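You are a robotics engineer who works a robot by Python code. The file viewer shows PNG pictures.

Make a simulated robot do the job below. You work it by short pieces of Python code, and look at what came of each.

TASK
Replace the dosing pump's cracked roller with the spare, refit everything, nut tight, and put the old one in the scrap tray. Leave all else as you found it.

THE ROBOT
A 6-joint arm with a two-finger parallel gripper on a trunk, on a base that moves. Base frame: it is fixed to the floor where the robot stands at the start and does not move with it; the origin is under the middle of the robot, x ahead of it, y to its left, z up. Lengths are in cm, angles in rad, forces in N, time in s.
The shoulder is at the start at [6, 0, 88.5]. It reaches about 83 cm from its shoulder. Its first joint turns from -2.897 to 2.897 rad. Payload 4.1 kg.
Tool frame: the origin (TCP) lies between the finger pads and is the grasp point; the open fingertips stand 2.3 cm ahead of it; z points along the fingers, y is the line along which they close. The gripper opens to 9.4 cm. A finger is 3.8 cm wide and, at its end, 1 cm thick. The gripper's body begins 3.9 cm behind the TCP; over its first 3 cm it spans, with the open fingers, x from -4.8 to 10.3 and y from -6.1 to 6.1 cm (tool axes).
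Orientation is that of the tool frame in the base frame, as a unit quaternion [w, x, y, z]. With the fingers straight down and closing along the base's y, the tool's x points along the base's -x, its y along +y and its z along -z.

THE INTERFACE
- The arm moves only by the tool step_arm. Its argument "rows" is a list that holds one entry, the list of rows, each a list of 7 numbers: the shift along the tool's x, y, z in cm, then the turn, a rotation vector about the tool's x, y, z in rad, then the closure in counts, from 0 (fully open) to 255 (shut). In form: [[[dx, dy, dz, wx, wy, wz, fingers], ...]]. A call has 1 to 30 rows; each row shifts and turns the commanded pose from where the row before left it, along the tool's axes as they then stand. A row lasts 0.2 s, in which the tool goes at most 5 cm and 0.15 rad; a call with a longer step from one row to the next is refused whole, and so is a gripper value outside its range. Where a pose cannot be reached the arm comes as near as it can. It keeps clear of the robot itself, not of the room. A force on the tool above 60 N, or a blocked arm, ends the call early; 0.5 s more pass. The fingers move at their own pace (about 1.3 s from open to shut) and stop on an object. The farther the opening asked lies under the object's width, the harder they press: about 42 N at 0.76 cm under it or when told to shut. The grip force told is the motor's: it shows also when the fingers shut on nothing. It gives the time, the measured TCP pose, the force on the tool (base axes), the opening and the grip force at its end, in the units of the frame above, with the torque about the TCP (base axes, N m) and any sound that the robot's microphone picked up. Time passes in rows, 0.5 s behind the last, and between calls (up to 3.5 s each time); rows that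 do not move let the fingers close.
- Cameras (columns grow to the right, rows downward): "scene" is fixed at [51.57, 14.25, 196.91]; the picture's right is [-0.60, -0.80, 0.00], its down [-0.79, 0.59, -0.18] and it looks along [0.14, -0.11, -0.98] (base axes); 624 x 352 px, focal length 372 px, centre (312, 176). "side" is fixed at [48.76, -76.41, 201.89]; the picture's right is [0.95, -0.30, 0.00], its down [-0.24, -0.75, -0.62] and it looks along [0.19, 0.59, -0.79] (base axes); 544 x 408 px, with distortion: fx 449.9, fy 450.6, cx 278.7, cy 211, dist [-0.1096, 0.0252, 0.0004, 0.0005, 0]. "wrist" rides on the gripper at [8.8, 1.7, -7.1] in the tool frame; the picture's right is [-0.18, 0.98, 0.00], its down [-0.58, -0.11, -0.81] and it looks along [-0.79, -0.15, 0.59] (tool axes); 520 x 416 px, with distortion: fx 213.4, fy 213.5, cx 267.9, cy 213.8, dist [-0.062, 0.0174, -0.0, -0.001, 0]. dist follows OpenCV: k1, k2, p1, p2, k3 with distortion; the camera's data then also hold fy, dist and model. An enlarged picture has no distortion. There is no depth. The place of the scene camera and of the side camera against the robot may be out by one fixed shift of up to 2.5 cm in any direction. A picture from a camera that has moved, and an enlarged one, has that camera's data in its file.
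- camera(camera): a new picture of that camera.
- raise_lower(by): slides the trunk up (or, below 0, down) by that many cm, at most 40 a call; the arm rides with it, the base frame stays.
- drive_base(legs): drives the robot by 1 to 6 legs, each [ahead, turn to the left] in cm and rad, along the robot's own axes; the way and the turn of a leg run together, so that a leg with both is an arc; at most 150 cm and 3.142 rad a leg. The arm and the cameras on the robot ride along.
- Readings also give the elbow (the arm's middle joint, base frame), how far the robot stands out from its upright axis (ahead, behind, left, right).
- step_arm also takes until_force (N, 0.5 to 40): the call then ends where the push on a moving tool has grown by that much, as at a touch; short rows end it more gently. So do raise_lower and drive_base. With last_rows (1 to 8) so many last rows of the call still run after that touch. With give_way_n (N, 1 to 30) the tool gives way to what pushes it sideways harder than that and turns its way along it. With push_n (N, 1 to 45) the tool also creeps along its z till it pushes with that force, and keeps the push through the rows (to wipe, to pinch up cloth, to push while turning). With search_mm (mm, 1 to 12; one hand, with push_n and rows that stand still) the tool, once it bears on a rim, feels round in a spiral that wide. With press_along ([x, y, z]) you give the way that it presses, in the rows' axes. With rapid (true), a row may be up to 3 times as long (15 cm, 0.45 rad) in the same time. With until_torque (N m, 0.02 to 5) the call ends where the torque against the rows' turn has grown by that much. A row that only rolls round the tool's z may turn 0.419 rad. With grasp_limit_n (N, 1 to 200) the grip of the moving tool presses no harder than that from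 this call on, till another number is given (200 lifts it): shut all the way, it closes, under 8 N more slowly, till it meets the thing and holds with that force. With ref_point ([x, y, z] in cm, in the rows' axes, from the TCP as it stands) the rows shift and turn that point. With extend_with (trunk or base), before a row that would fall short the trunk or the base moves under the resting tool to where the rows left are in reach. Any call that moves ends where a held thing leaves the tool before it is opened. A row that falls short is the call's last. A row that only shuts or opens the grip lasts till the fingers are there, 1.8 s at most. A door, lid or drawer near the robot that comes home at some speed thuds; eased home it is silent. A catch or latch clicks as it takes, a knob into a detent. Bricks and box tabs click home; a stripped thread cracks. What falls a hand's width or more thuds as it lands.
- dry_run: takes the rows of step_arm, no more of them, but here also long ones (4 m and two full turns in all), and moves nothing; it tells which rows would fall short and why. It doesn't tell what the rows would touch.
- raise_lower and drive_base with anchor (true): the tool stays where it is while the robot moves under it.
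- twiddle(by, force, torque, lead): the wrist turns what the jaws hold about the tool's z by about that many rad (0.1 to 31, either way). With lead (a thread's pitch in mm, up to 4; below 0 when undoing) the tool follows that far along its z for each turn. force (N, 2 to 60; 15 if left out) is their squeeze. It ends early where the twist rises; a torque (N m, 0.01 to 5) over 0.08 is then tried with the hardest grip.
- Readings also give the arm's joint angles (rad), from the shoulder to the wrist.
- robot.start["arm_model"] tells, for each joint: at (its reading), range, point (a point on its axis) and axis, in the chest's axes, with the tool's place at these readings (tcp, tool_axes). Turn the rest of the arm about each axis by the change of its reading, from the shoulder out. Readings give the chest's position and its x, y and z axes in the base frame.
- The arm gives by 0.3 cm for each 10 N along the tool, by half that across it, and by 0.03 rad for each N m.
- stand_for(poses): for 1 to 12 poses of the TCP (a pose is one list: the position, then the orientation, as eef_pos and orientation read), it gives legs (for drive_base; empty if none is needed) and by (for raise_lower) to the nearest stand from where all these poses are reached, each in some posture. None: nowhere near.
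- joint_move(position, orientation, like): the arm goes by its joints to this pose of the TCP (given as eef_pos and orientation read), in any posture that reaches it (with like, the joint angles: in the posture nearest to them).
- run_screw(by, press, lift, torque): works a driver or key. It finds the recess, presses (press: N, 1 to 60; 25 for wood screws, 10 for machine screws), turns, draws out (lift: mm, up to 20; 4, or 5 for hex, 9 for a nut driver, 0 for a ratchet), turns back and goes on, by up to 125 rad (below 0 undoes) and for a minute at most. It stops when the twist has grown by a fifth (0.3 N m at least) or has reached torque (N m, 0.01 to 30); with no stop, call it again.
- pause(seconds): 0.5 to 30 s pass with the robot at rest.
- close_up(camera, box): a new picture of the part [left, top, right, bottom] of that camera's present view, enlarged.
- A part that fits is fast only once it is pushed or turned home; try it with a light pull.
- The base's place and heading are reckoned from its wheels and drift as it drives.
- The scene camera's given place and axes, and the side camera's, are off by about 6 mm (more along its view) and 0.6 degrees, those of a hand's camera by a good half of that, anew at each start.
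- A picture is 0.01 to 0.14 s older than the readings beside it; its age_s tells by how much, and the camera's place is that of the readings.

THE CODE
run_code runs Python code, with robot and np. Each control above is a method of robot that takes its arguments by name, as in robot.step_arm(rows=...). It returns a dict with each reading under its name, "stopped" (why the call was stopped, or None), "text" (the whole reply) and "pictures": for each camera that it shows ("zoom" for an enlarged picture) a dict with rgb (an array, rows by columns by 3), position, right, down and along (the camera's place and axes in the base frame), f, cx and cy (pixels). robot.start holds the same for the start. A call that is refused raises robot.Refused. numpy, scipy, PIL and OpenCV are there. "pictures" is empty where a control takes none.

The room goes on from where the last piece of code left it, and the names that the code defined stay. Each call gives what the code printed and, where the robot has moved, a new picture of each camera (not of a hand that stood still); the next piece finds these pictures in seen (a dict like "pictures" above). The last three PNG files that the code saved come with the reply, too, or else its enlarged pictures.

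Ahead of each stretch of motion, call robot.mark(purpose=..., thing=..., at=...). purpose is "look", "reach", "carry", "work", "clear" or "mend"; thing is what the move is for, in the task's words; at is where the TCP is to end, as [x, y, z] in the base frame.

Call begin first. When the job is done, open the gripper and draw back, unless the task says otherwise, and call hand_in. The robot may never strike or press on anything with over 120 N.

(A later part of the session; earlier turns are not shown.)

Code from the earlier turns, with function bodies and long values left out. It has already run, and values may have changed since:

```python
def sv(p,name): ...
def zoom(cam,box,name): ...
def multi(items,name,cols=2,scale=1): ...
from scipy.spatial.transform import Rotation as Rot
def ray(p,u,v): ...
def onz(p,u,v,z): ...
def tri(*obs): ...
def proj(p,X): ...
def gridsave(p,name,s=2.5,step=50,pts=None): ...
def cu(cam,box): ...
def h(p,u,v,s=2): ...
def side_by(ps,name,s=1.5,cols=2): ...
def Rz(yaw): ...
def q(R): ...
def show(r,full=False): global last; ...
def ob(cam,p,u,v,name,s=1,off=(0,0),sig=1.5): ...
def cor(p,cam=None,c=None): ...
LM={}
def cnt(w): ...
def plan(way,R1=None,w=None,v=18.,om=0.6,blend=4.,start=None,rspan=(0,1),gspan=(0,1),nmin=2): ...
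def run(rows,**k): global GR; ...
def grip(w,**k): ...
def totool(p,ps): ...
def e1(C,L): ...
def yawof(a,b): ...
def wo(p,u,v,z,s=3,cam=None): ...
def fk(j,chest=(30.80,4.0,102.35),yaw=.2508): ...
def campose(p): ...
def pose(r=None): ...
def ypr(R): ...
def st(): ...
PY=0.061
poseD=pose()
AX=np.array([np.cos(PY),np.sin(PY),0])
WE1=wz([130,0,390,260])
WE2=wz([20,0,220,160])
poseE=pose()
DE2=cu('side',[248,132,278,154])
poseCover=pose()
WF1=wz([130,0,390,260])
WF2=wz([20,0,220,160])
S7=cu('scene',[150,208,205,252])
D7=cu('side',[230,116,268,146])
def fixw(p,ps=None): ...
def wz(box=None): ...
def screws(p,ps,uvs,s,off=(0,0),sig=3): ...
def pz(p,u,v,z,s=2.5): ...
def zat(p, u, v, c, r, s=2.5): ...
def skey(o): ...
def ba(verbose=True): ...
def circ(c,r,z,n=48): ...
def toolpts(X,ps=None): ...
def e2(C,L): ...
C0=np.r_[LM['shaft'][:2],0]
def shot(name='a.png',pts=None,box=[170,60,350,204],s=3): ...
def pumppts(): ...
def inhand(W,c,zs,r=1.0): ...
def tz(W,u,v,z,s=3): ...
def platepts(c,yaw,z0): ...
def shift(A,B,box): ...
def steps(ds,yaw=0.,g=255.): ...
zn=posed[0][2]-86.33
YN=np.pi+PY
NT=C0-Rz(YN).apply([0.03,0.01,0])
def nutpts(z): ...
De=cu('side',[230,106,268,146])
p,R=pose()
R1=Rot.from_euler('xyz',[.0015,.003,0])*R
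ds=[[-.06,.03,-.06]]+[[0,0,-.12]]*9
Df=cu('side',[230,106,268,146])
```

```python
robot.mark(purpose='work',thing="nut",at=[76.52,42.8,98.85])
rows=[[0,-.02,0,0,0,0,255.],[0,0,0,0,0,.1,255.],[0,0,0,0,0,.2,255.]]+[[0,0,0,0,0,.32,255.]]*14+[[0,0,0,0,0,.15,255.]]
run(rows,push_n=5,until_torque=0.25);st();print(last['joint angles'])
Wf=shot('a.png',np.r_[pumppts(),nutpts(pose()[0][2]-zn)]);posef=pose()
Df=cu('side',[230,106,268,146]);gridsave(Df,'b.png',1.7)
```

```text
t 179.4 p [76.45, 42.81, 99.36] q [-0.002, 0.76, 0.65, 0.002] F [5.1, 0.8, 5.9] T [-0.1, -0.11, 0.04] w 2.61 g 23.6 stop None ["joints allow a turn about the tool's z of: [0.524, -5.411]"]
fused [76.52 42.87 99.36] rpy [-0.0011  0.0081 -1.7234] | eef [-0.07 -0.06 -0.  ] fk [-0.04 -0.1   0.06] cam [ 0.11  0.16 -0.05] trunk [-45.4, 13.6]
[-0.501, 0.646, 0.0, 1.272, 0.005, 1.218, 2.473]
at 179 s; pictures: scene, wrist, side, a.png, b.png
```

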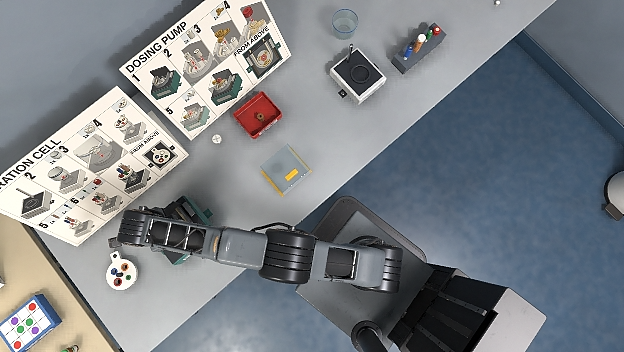

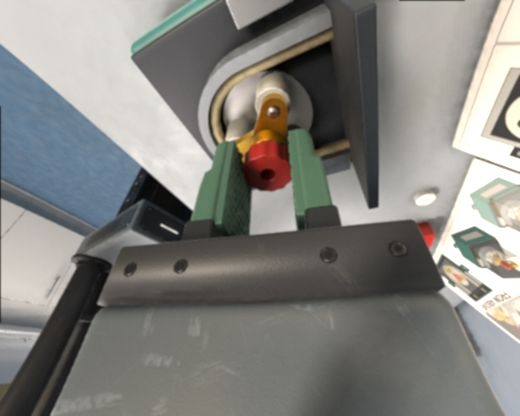

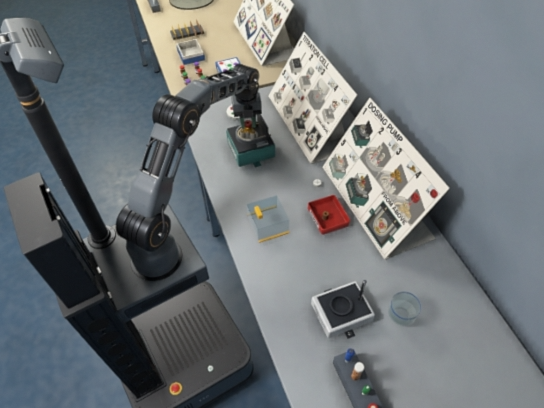

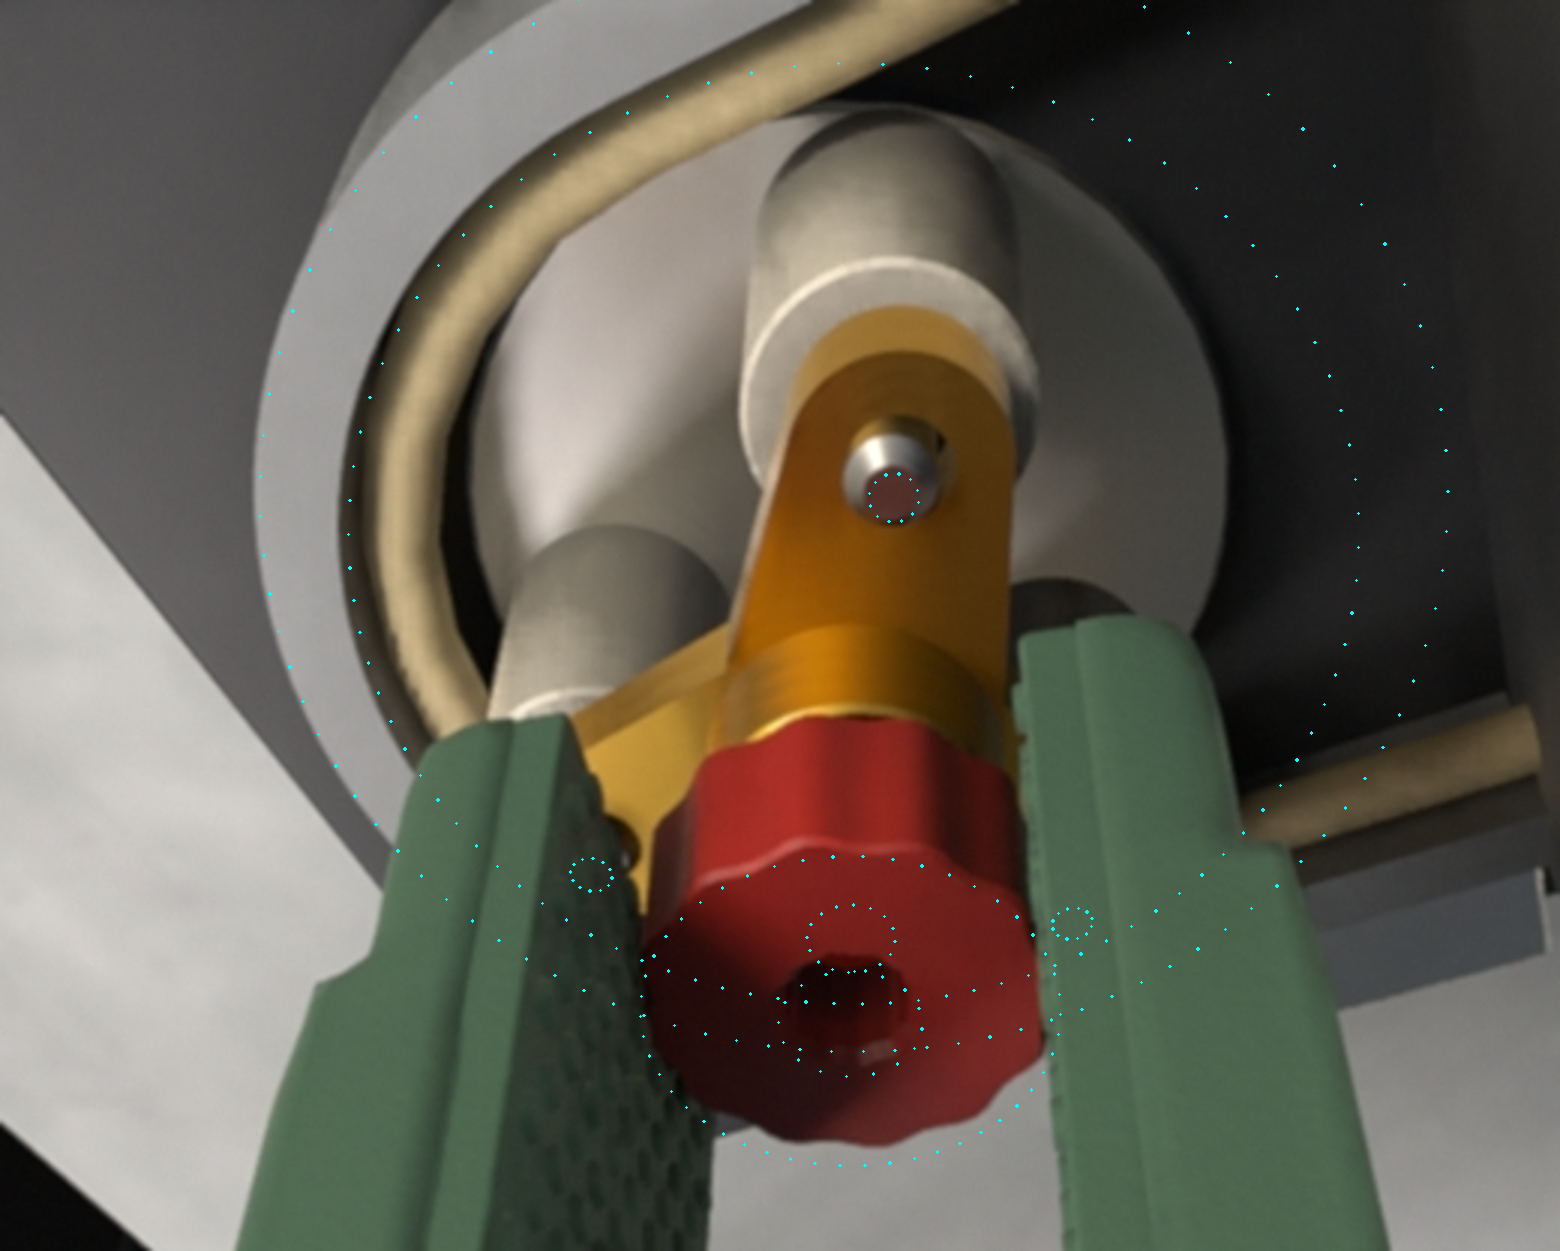

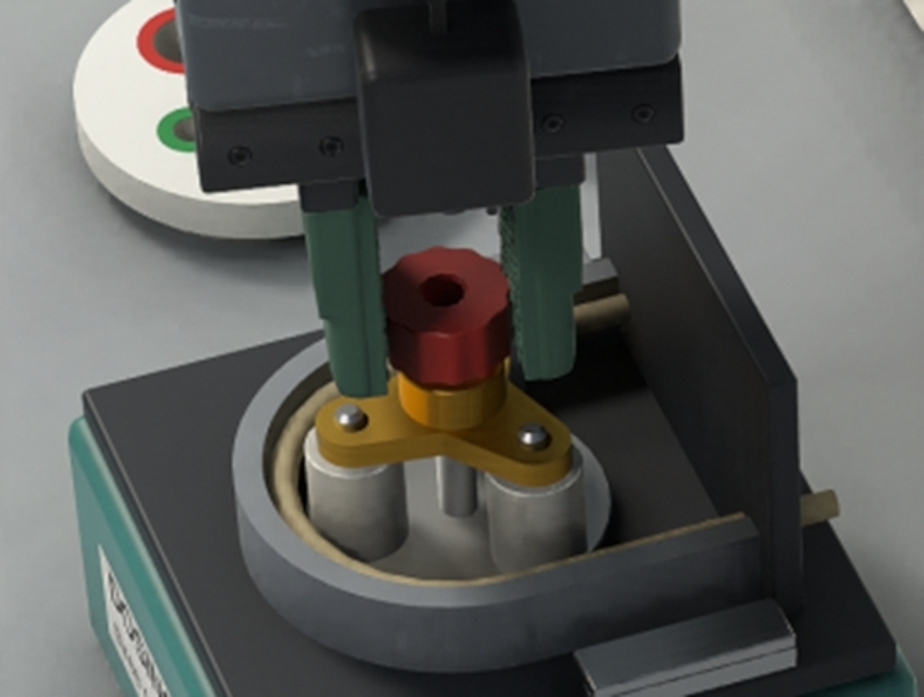

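```python
run(steps([[.07,-.06,.08]]))
show(robot.twiddle(by=31,force=15,torque=0.6,lead=1.25));st();print(last['joint angles'])
Wg=shot('a.png',np.r_[pumppts(),nutpts(97.63)]);poseg=pose()
Dg=cu('side',[230,106,268,146]);gridsave(Dg,'b.png',1.7)
```

```text
t 179.7 p [76.45, 42.81, 99.36] q [-0.001, 0.759, 0.651, 0.002] F [1.6, 2.3, 1.4] T [0.09, -0.11, 0.02] w 2.61 g 23.1 stop None ["joints allow a turn about the tool's z of: [0.524, -5.411]"]
t 239.8 p [76.59, 42.68, 98.98] q [-0.01, 0.318, 0.948, 0.002] F [-1.2, -0.3, -0.8] T [0.03, 0.04, -0.01] w 4.13 g 0.0 stop the twist at the wrist rose to the torque asked for ['mean force: [0.03, 0.07, 0.16]', 'fingers rolled: 20.892', 'strokes: 9', 'stopped: the twist at the wrist rose to the torque asked for']
fused [76.54 42.78 98.92] rpy [-0.003   0.0208 -0.6436] | eef [ 0.05 -0.1   0.06] fk [-0.07 -0.03  0.05] cam [ 0.03  0.13 -0.11] trunk [-45.4, 13.6]
[-0.496, 0.656, 0.0, 1.269, 0.021, 1.222, 1.386]
at 240 s; pictures: scene, wrist, side, a.png, b.png
```

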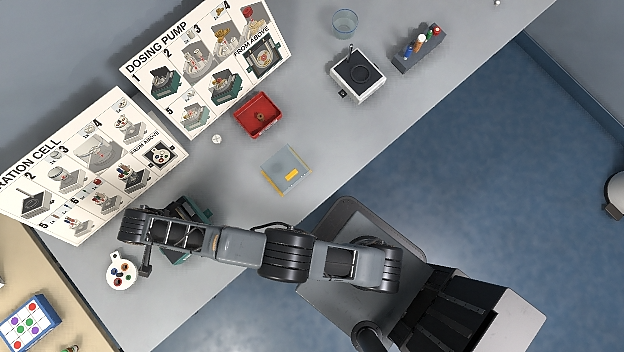

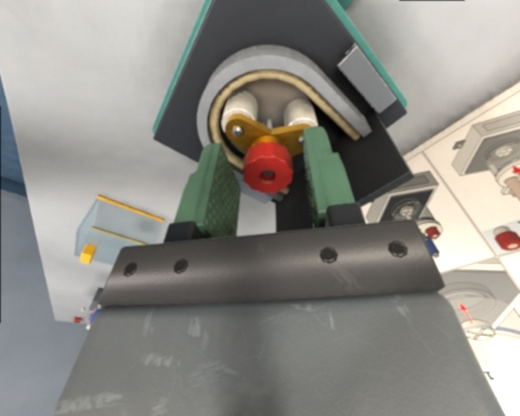

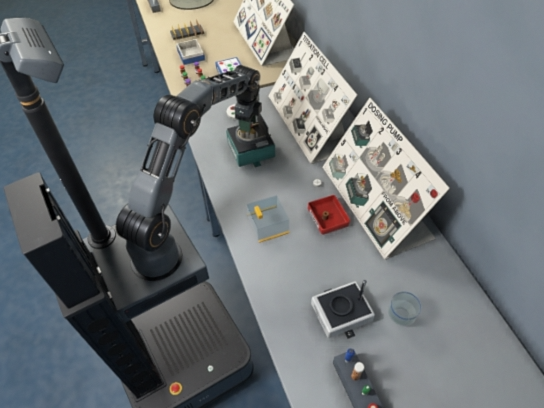

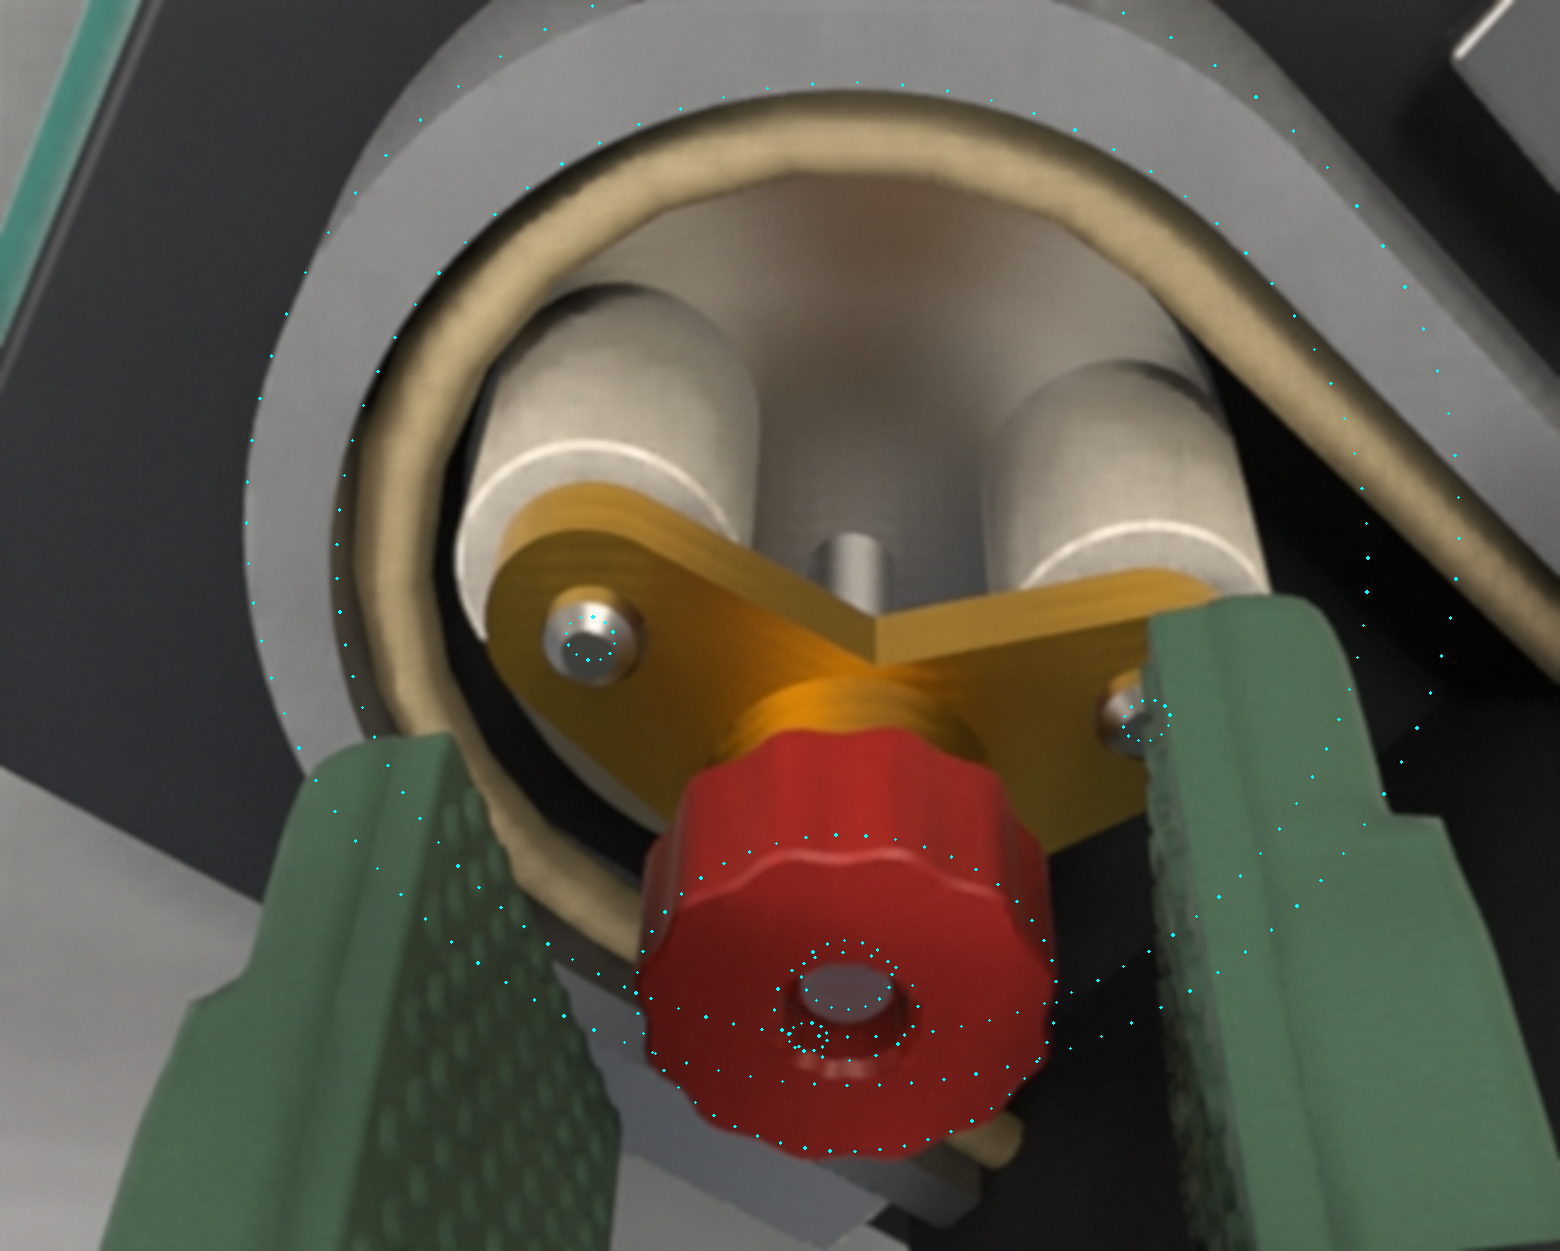

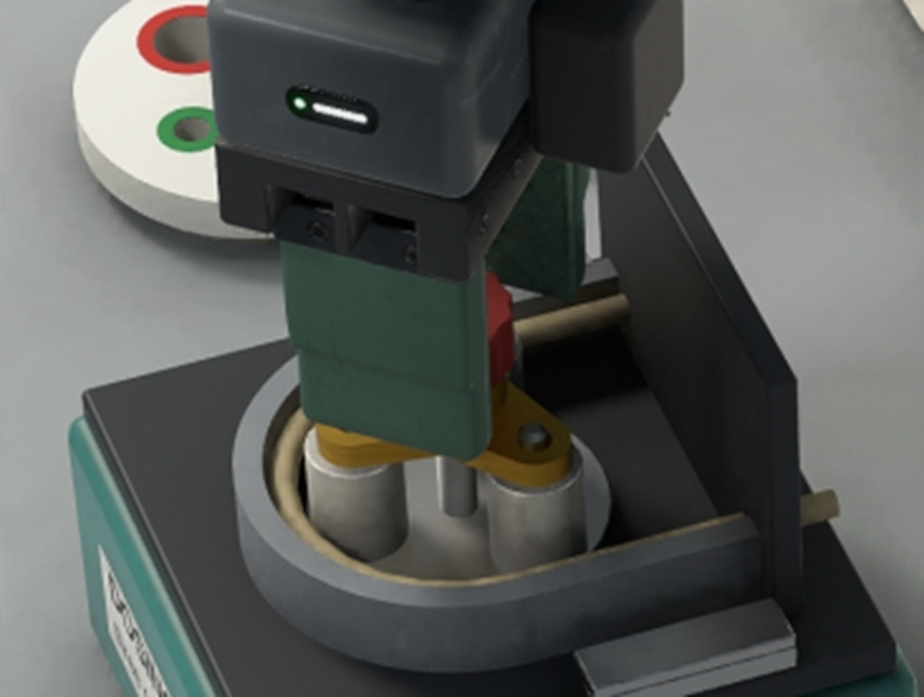

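```python
GR=cnt(4.1)
CV=np.r_[poseCover[0][:2],0]
robot.mark(purpose='reach',thing="dosing pump's cover",at=(CV+[0,0,93.88]).round(2).tolist())
p=pose()[0]
rows=plan([[p[0],p[1],105],CV+[0,0,103],CV+[0,0,97]],Rz(np.pi/2+PY),2.9,v=18,om=.72,blend=[3,3],rspan=(.07,.93),gspan=(.15,1))
run(rows+[[0,0,0,0,0,0,cnt(2.9)]]);st()
Wh=wz([130,0,390,260]);poseh=pose()
Hc0=np.mean([LM[k] for k in LM if k.startswith('handle')],0)
hp=np.array([LM[k] for k in LM if k.startswith('handle')]+[LM['cover top FR'],LM['cover top FL']])-poseD[0]+poseCover[0]
gridsave(Wh,'a.png',3,pts=proj(cor(Wh),hp))
S11=cu('scene',[150,208,205,252]);D11=cu('side',[230,116,268,146]);side_by([S11,D11,S7,D7],'b.png',1.5)
print('nut shift px (41 px/cm)',shift(D7,D11,(232,85,282,122)),shift(D7,D11,(200,64,318,182)))
```

```text
t 244.4 p [69.77, 8.17, 97.0] q [0.0, 0.725, -0.688, 0.0] F [0.1, -0.1, -0.5] T [0.02, 0.0, 0.01] w 2.95 g 0.1 stop None ["joints allow a turn about the tool's z of: [4.538, -1.396]"]
fused [69.86  8.05 96.98] rpy [-0.0022  0.0012  1.6241] | eef [-0.09  0.12  0.02] fk [-0.03 -0.03  0.07] cam [ 0.13 -0.09 -0.09] trunk [-45.4, 13.6]
nut shift px (41 px/cm) (array([-0.1 ,  0.02]), 0.98) (array([-0.11,  0.  ]), 0.86)
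at 244 s; pictures: scene, wrist, side, a.png, b.png
```

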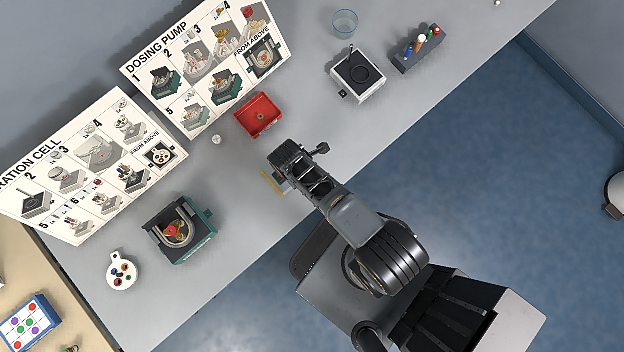

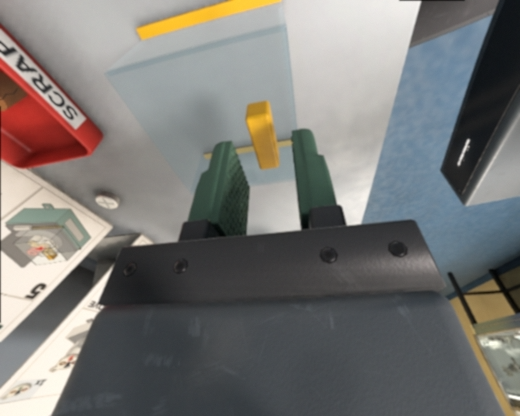

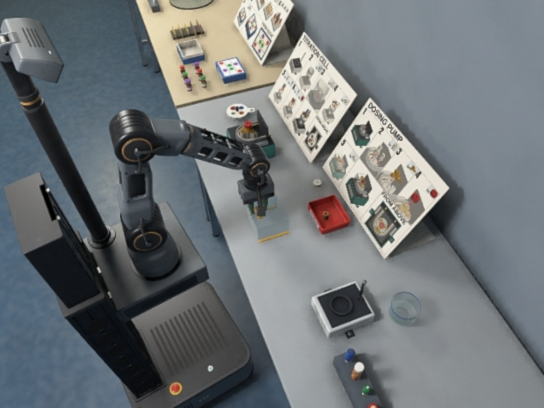

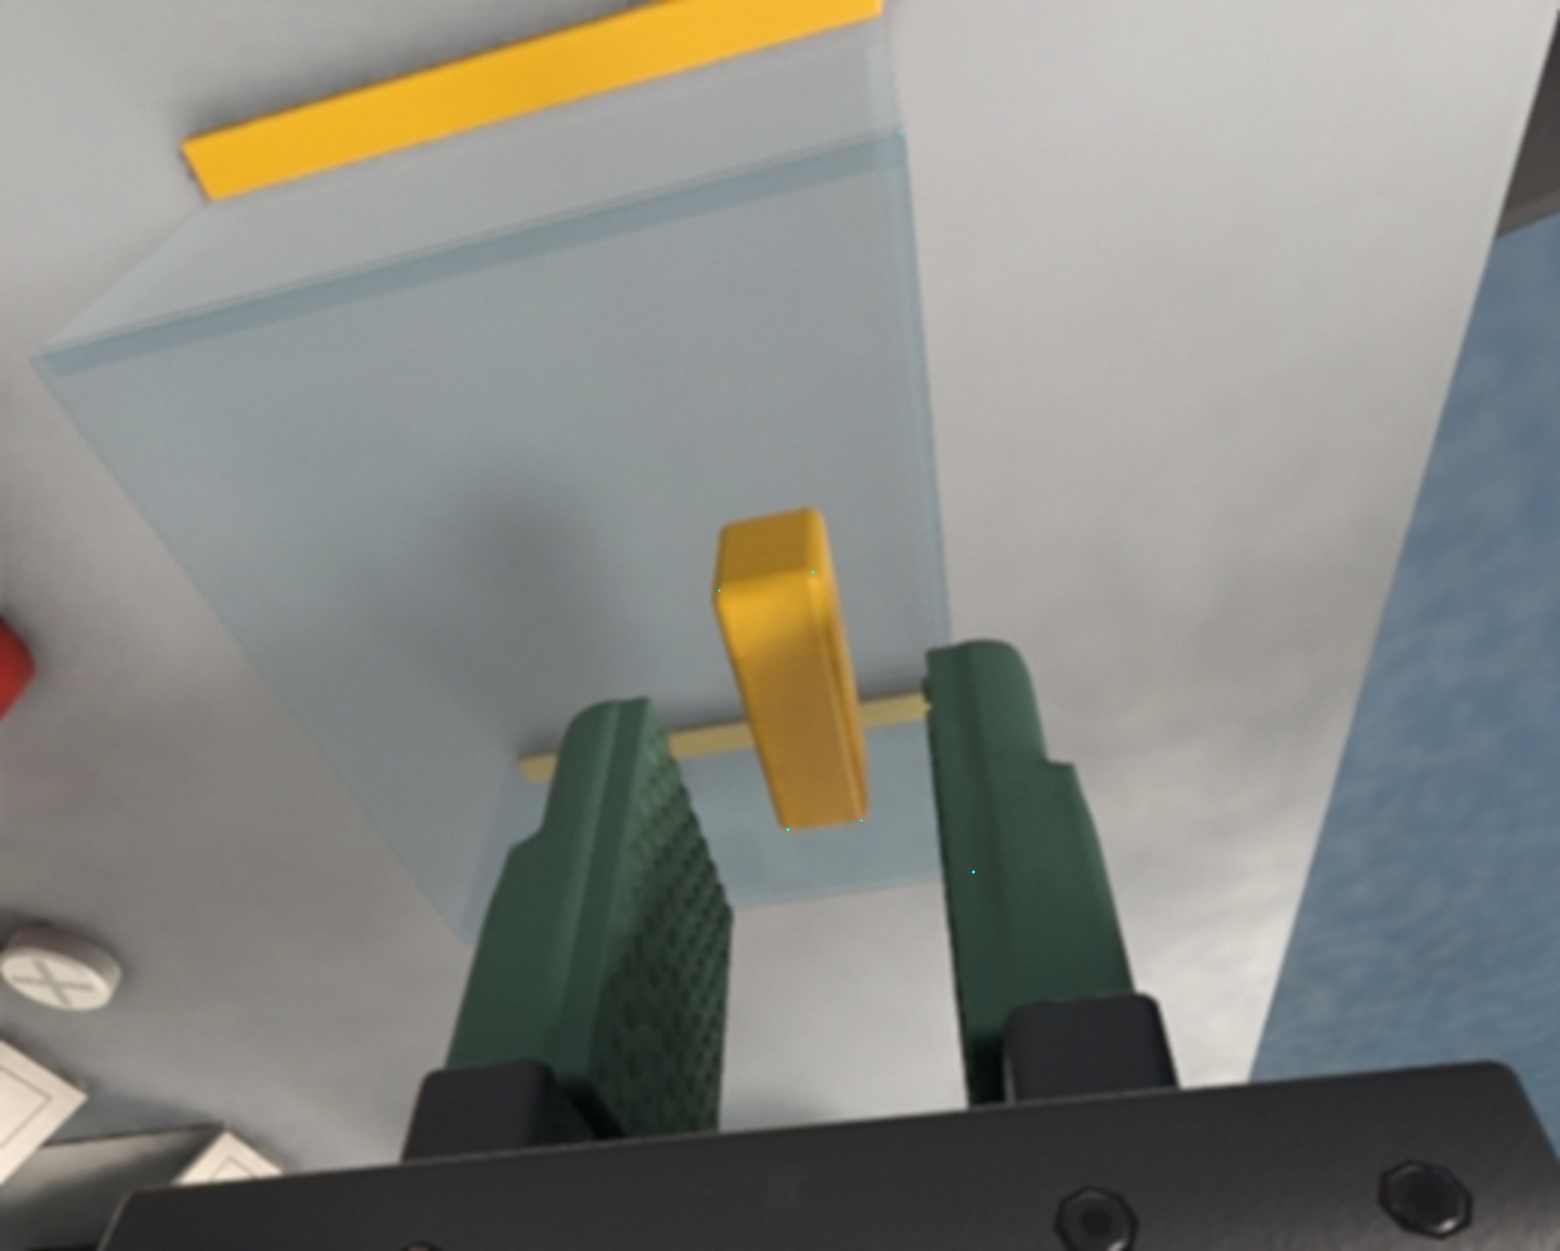

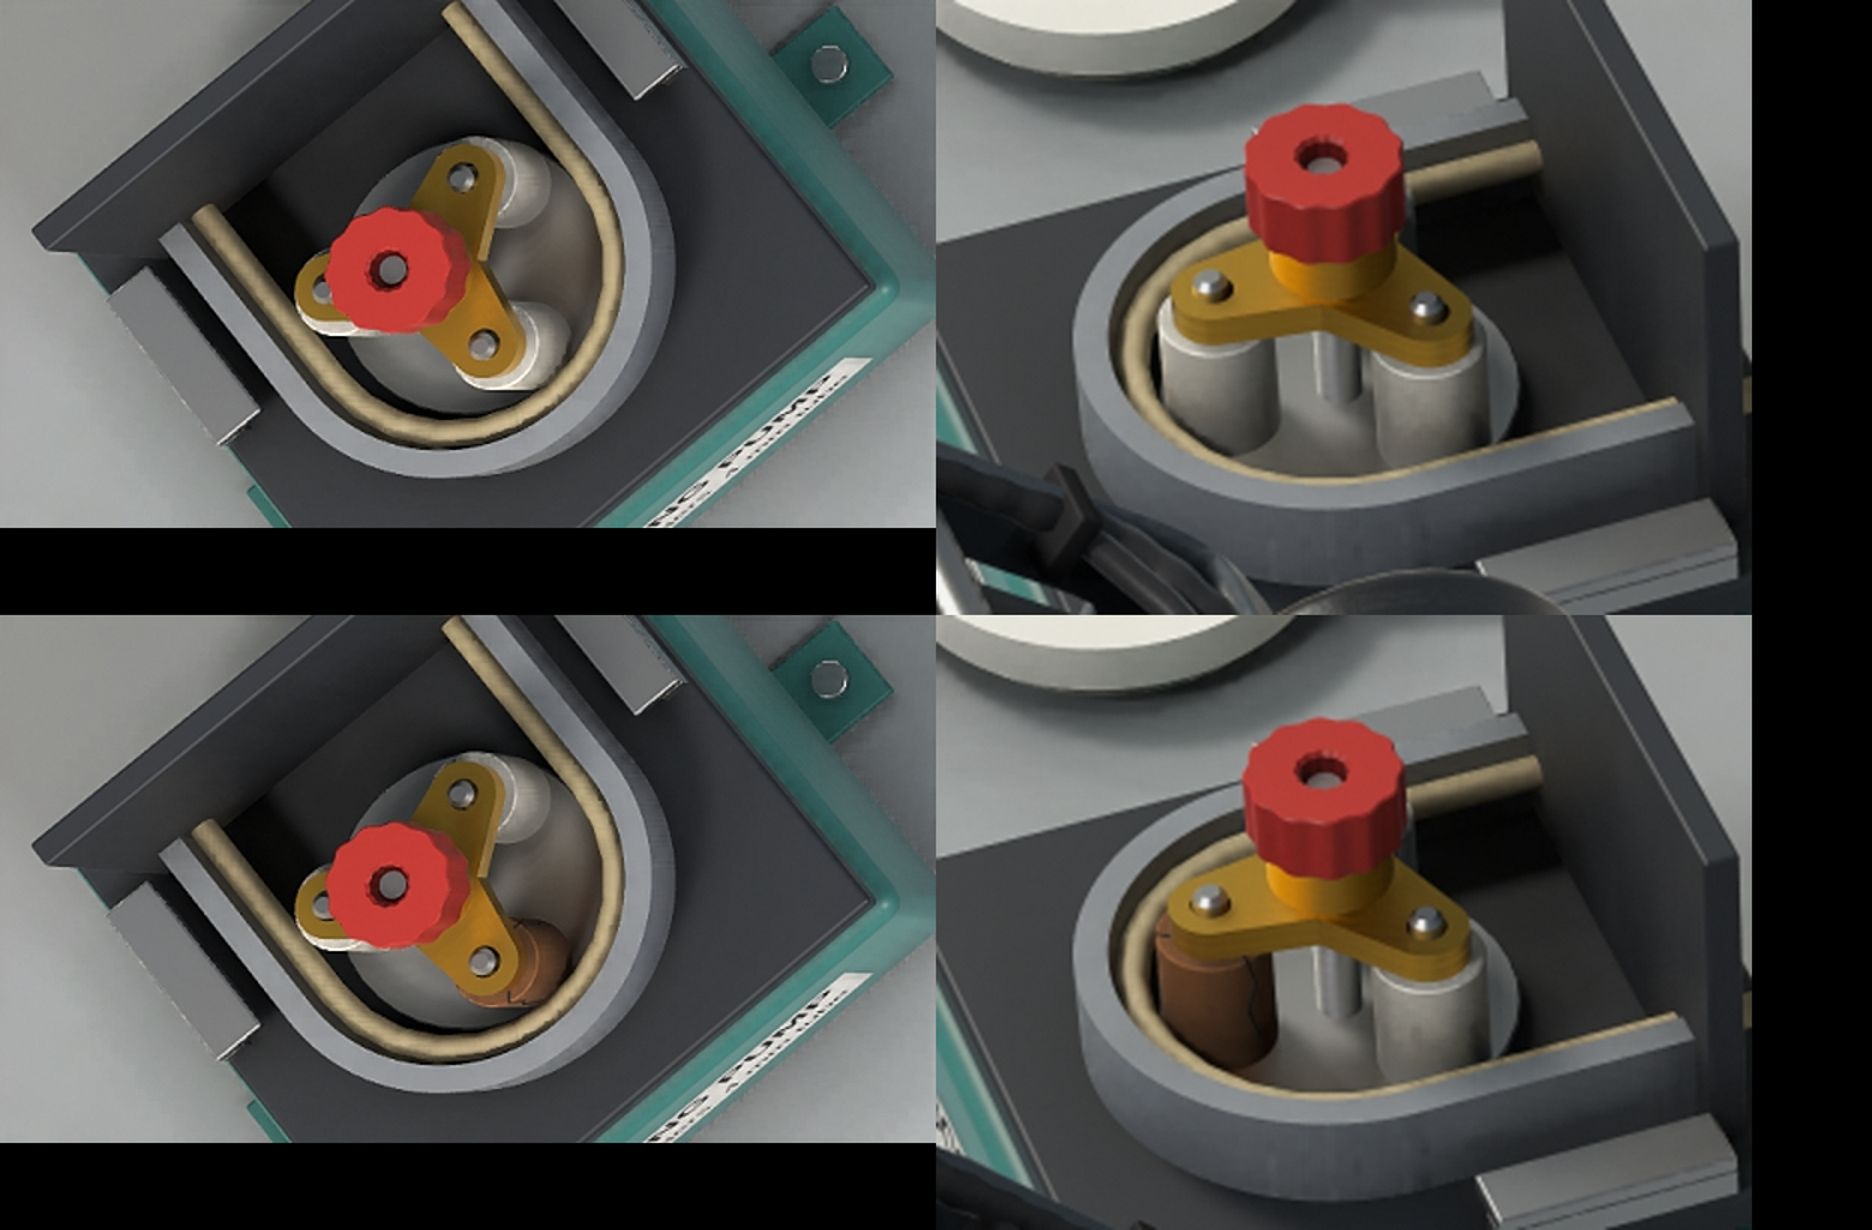

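```python
p,R=pose()
run(plan([[70.03,7.96,93.87]],Rot.from_euler('z',.006)*R,v=7));st()
grip(0,grasp_limit_n=200);st()
Wi1=wz([130,0,390,260]);Wi2=wz([20,0,220,160]);posei=pose()
print('handle',shift(WE1,Wi1,(236,212,286,262)),'front flange',shift(WE1,Wi1,(280,2,315,32)),'back flange',shift(WE2,Wi2,(250,95,300,145)))
print('vs bench: handle',shift(WF1,Wi1,(236,212,286,262)),'back flange',shift(WF2,Wi2,(250,95,300,145)))
side_by([WE1,Wi1,WE2,Wi2],'a.png',1.5)
```

```text
t 245.6 p [69.94, 7.99, 93.97] q [0.0, 0.728, -0.685, 0.001] F [-0.6, 0.7, 0.1] T [0.0, 0.0, 0.0] w 2.95 g 0.0 stop None ["joints allow a turn about the tool's z of: [4.538, -1.396]"]
fused [69.89  7.99 93.94] rpy [-0.001   0.0013  1.6332] | eef [ 0.05 -0.    0.03] fk [ 0.01 -0.04  0.05] cam [-0.05  0.04 -0.08] trunk [-45.4, 13.6]
t 246.3 p [69.94, 8.01, 93.96] q [0.0, 0.728, -0.685, 0.001] F [0.9, -0.2, 0.2] T [-0.01, 0.05, -0.01] w 1.31 g 41.8 stop None ['mean force: [0.2, -0.05, 0.13]', "joints allow a turn about the tool's z of: [4.538, -1.396]"]
fused [69.88  8.   93.92] rpy [-0.0015  0.0014  1.6333] | eef [0.06 0.01 0.04] fk [-0.02 -0.05  0.02] cam [-0.05  0.04 -0.07] trunk [-45.4, 13.6]
handle (array([-0.2 , -3.19]), 0.87) front flange (array([ 0.42, -2.  ]), 0.84) back flange (array([ 3.79, -3.51]), 0.82)
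vs bench: handle (array([ 0.01, -3.03]), 0.93) back flange (array([ 0.88, -5.01]), 1.0)
at 246 s; pictures: scene, wrist, side, a.png
```

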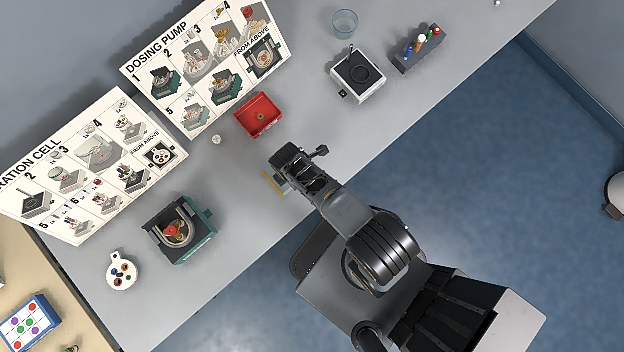

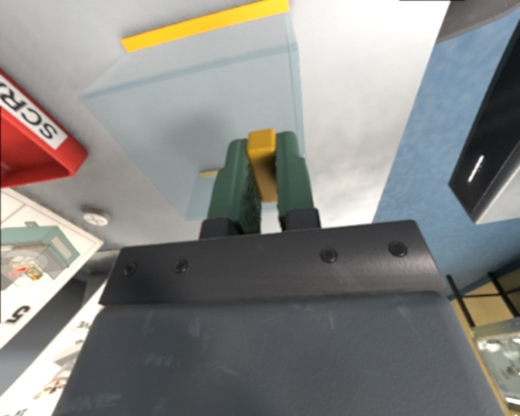

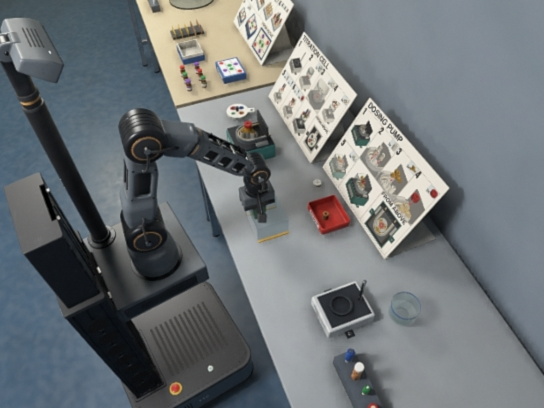

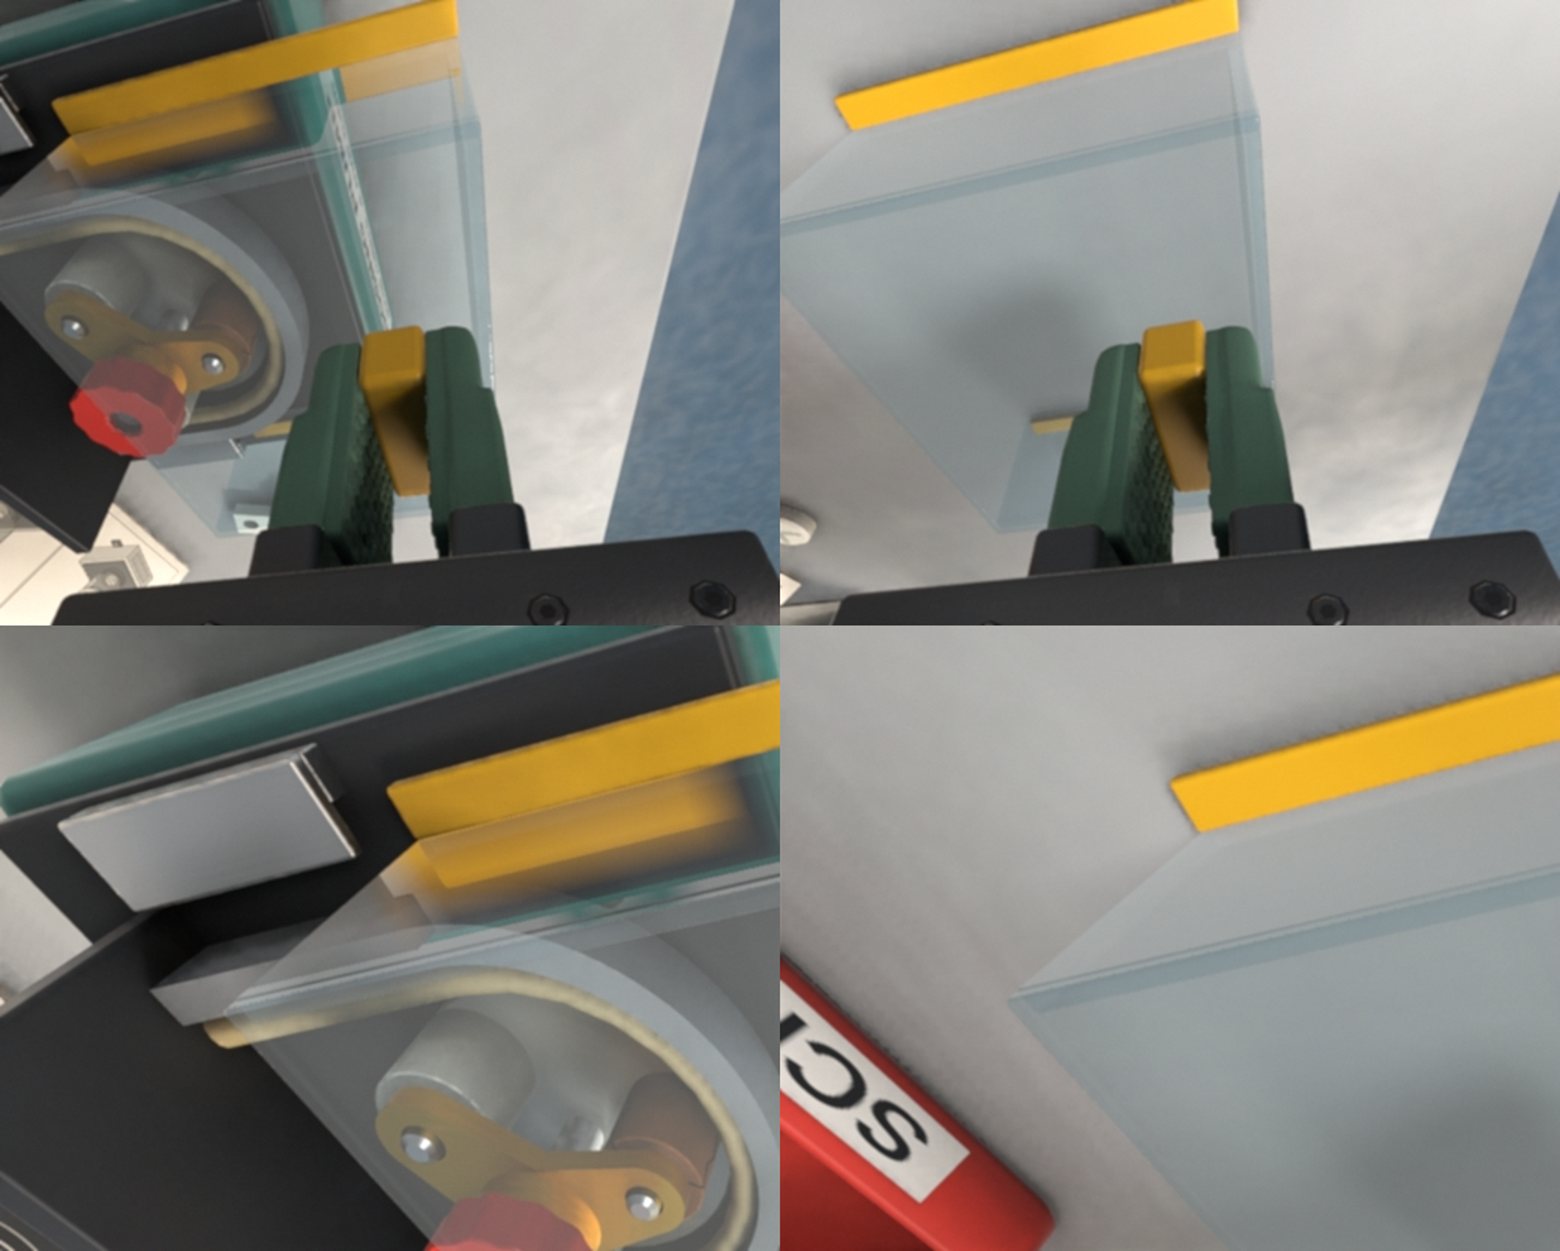

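```python
CT=poseE[0]+[0,.06,.08]
robot.mark(purpose='carry',thing="dosing pump's cover",at=CT.round(2).tolist())
p=pose()[0]
rows=plan([[p[0],p[1],107.5],CT-AX*.6+[0,0,8.8],CT+[0,0,2.4]],v=18,blend=[6,3])
run(rows+[[0,0,0,0,0,0,255.]]);st()
Wj2=wz([20,0,220,160]);Wj1=wz([130,0,390,260]);posej=pose()
print('in hand',shift(Wi1,Wj1,(236,212,286,262)),shift(Wi2,Wj2,(250,95,300,145)))
gridsave(Wj2,'b.png',2,pts=proj(cor(Wj2),np.r_[pumppts(),[LM['rail R front in']]]))
side_by([Wj1,cu('side',[205,100,280,160])],'a.png',1.5)
```

```text
t 250.2 p [68.16, 42.1, 103.53] q [0.0, 0.728, -0.685, 0.001] F [0.4, 0.0, -1.3] T [0.01, 0.01, -0.01] w 1.31 g 41.6 stop None ["joints allow a turn about the tool's z of: [3.665, -2.094]"]
fused [ 68.13  42.18 103.4 ] rpy [-0.0016  0.0033  1.6328] | eef [ 0.03 -0.08  0.13] fk [-0.04  0.03  0.05] cam [ 0.    0.05 -0.18] trunk [-45.4, 13.6]
in hand (array([ 0.04, -0.  ]), 0.92) (array([-3.21, -2.  ]), 0.48)
at 250 s; pictures: scene, wrist, side, b.png, a.png
```

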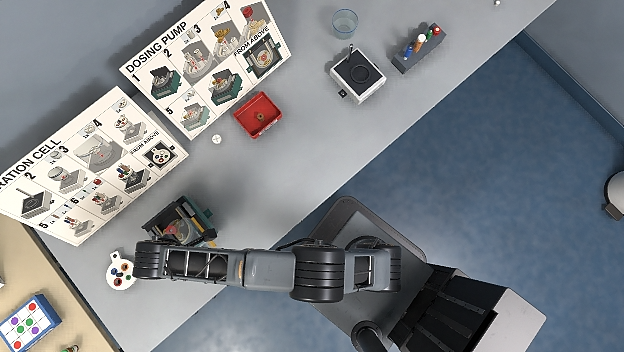

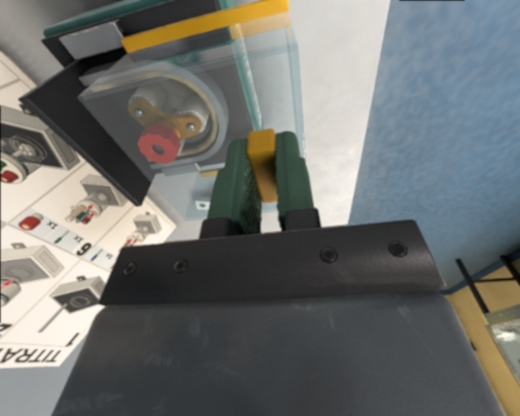

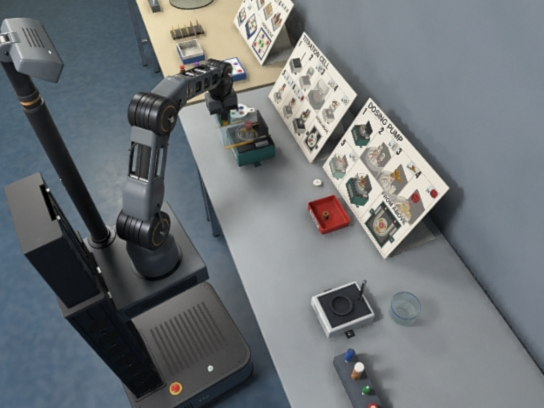

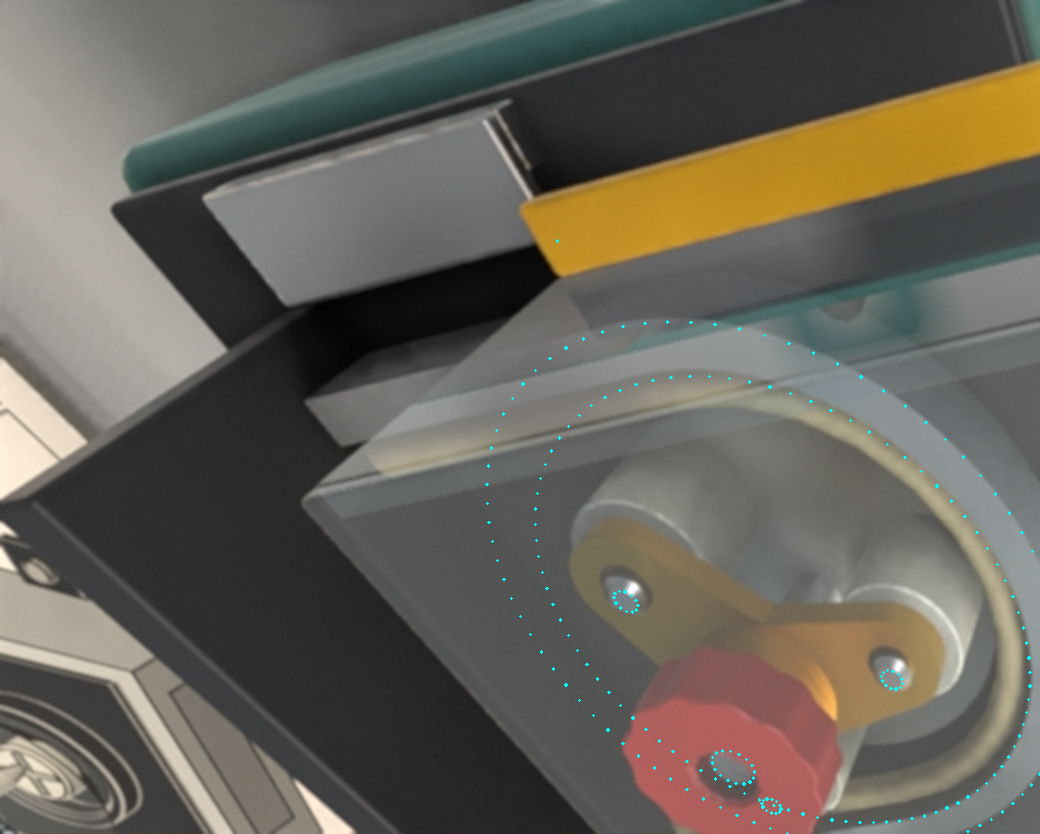

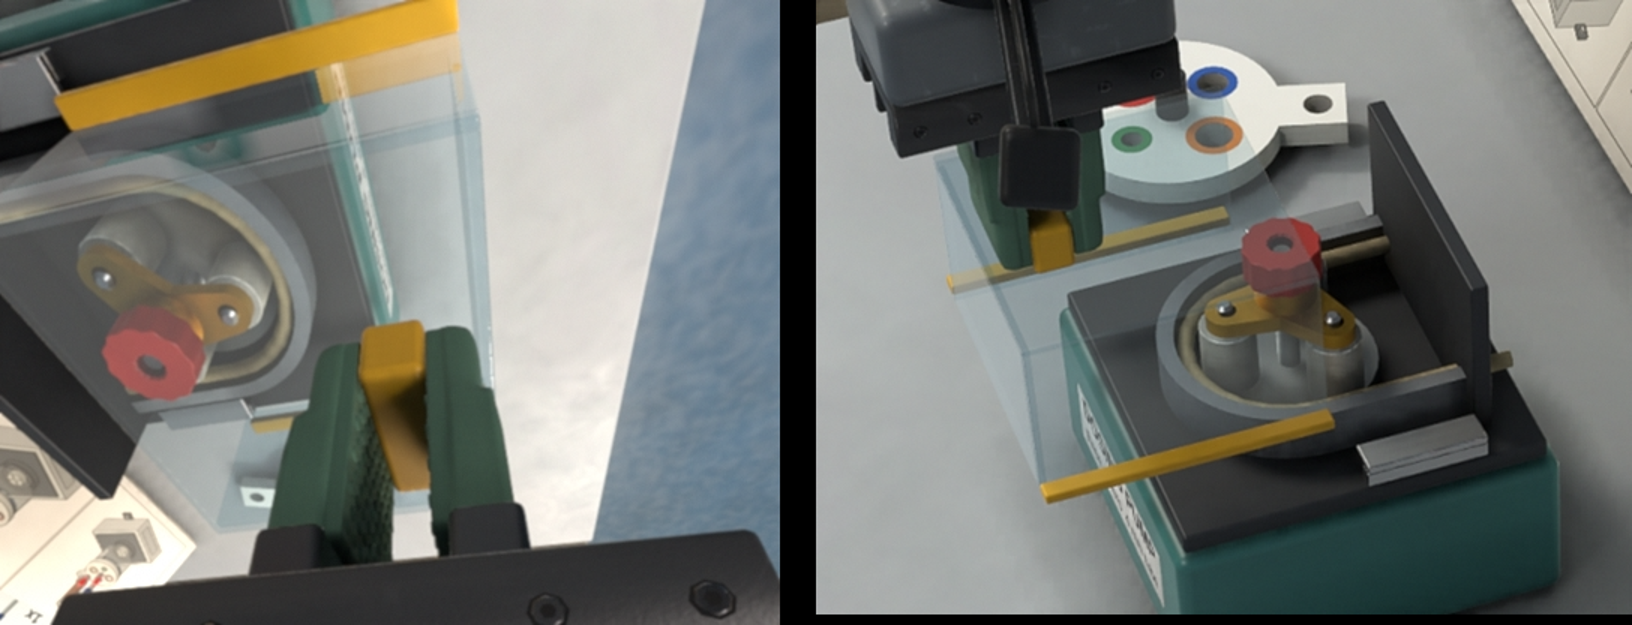

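```python
ds=[[0,.05,-.2]]+[[0,0,-.4]]*4+[[0,0,-.25]]+[[0,0,-.12]]*6
run(steps(ds),until_force=3);st()
Wk2=wz([20,0,220,160]);Wk1=wz([130,0,390,260]);posek=pose();Dk2=cu('side',[248,132,278,154])
print('rail',shift(WE2,Wk2,(170,70,245,160)),'flange',shift(WE2,Wk2,(252,95,300,140)),'side flange',shift(DE2,Dk2,(95,222,142,268)))
side_by([WE2,Wk2,DE2,Dk2],'a.png',1.5)
```

```text
t 253.1 p [68.43, 42.28, 100.86] q [0.0, 0.728, -0.685, 0.001] F [0.3, 0.5, 1.2] T [0.01, -0.06, 0.0] w 1.31 g 41.5 stop stopped in row 12: the force on the tool changed by as much as was asked; the commanded pose now lies on the row's line, as far along as the tool got ["joints allow a turn about the tool's z of: [3.665, -2.094]", "stopped in row 12: the force on the tool changed by as much as was asked; the commanded pose now lies on the row's line, as far along as the tool got"]
fused [ 68.39  42.22 100.93] rpy [-0.0004  0.0003  1.6323] | eef [ 0.04  0.06 -0.07] fk [-0.07 -0.07  0.06] cam [0.03 0.01 0.01] trunk [-45.4, 13.6]
rail (array([ 8.15, -4.86]), 0.98) flange (array([ 1.25, -4.93]), 0.99) side flange (array([8.72, 0.09]), 0.98)
at 253 s; pictures: scene, wrist, side, a.png
```

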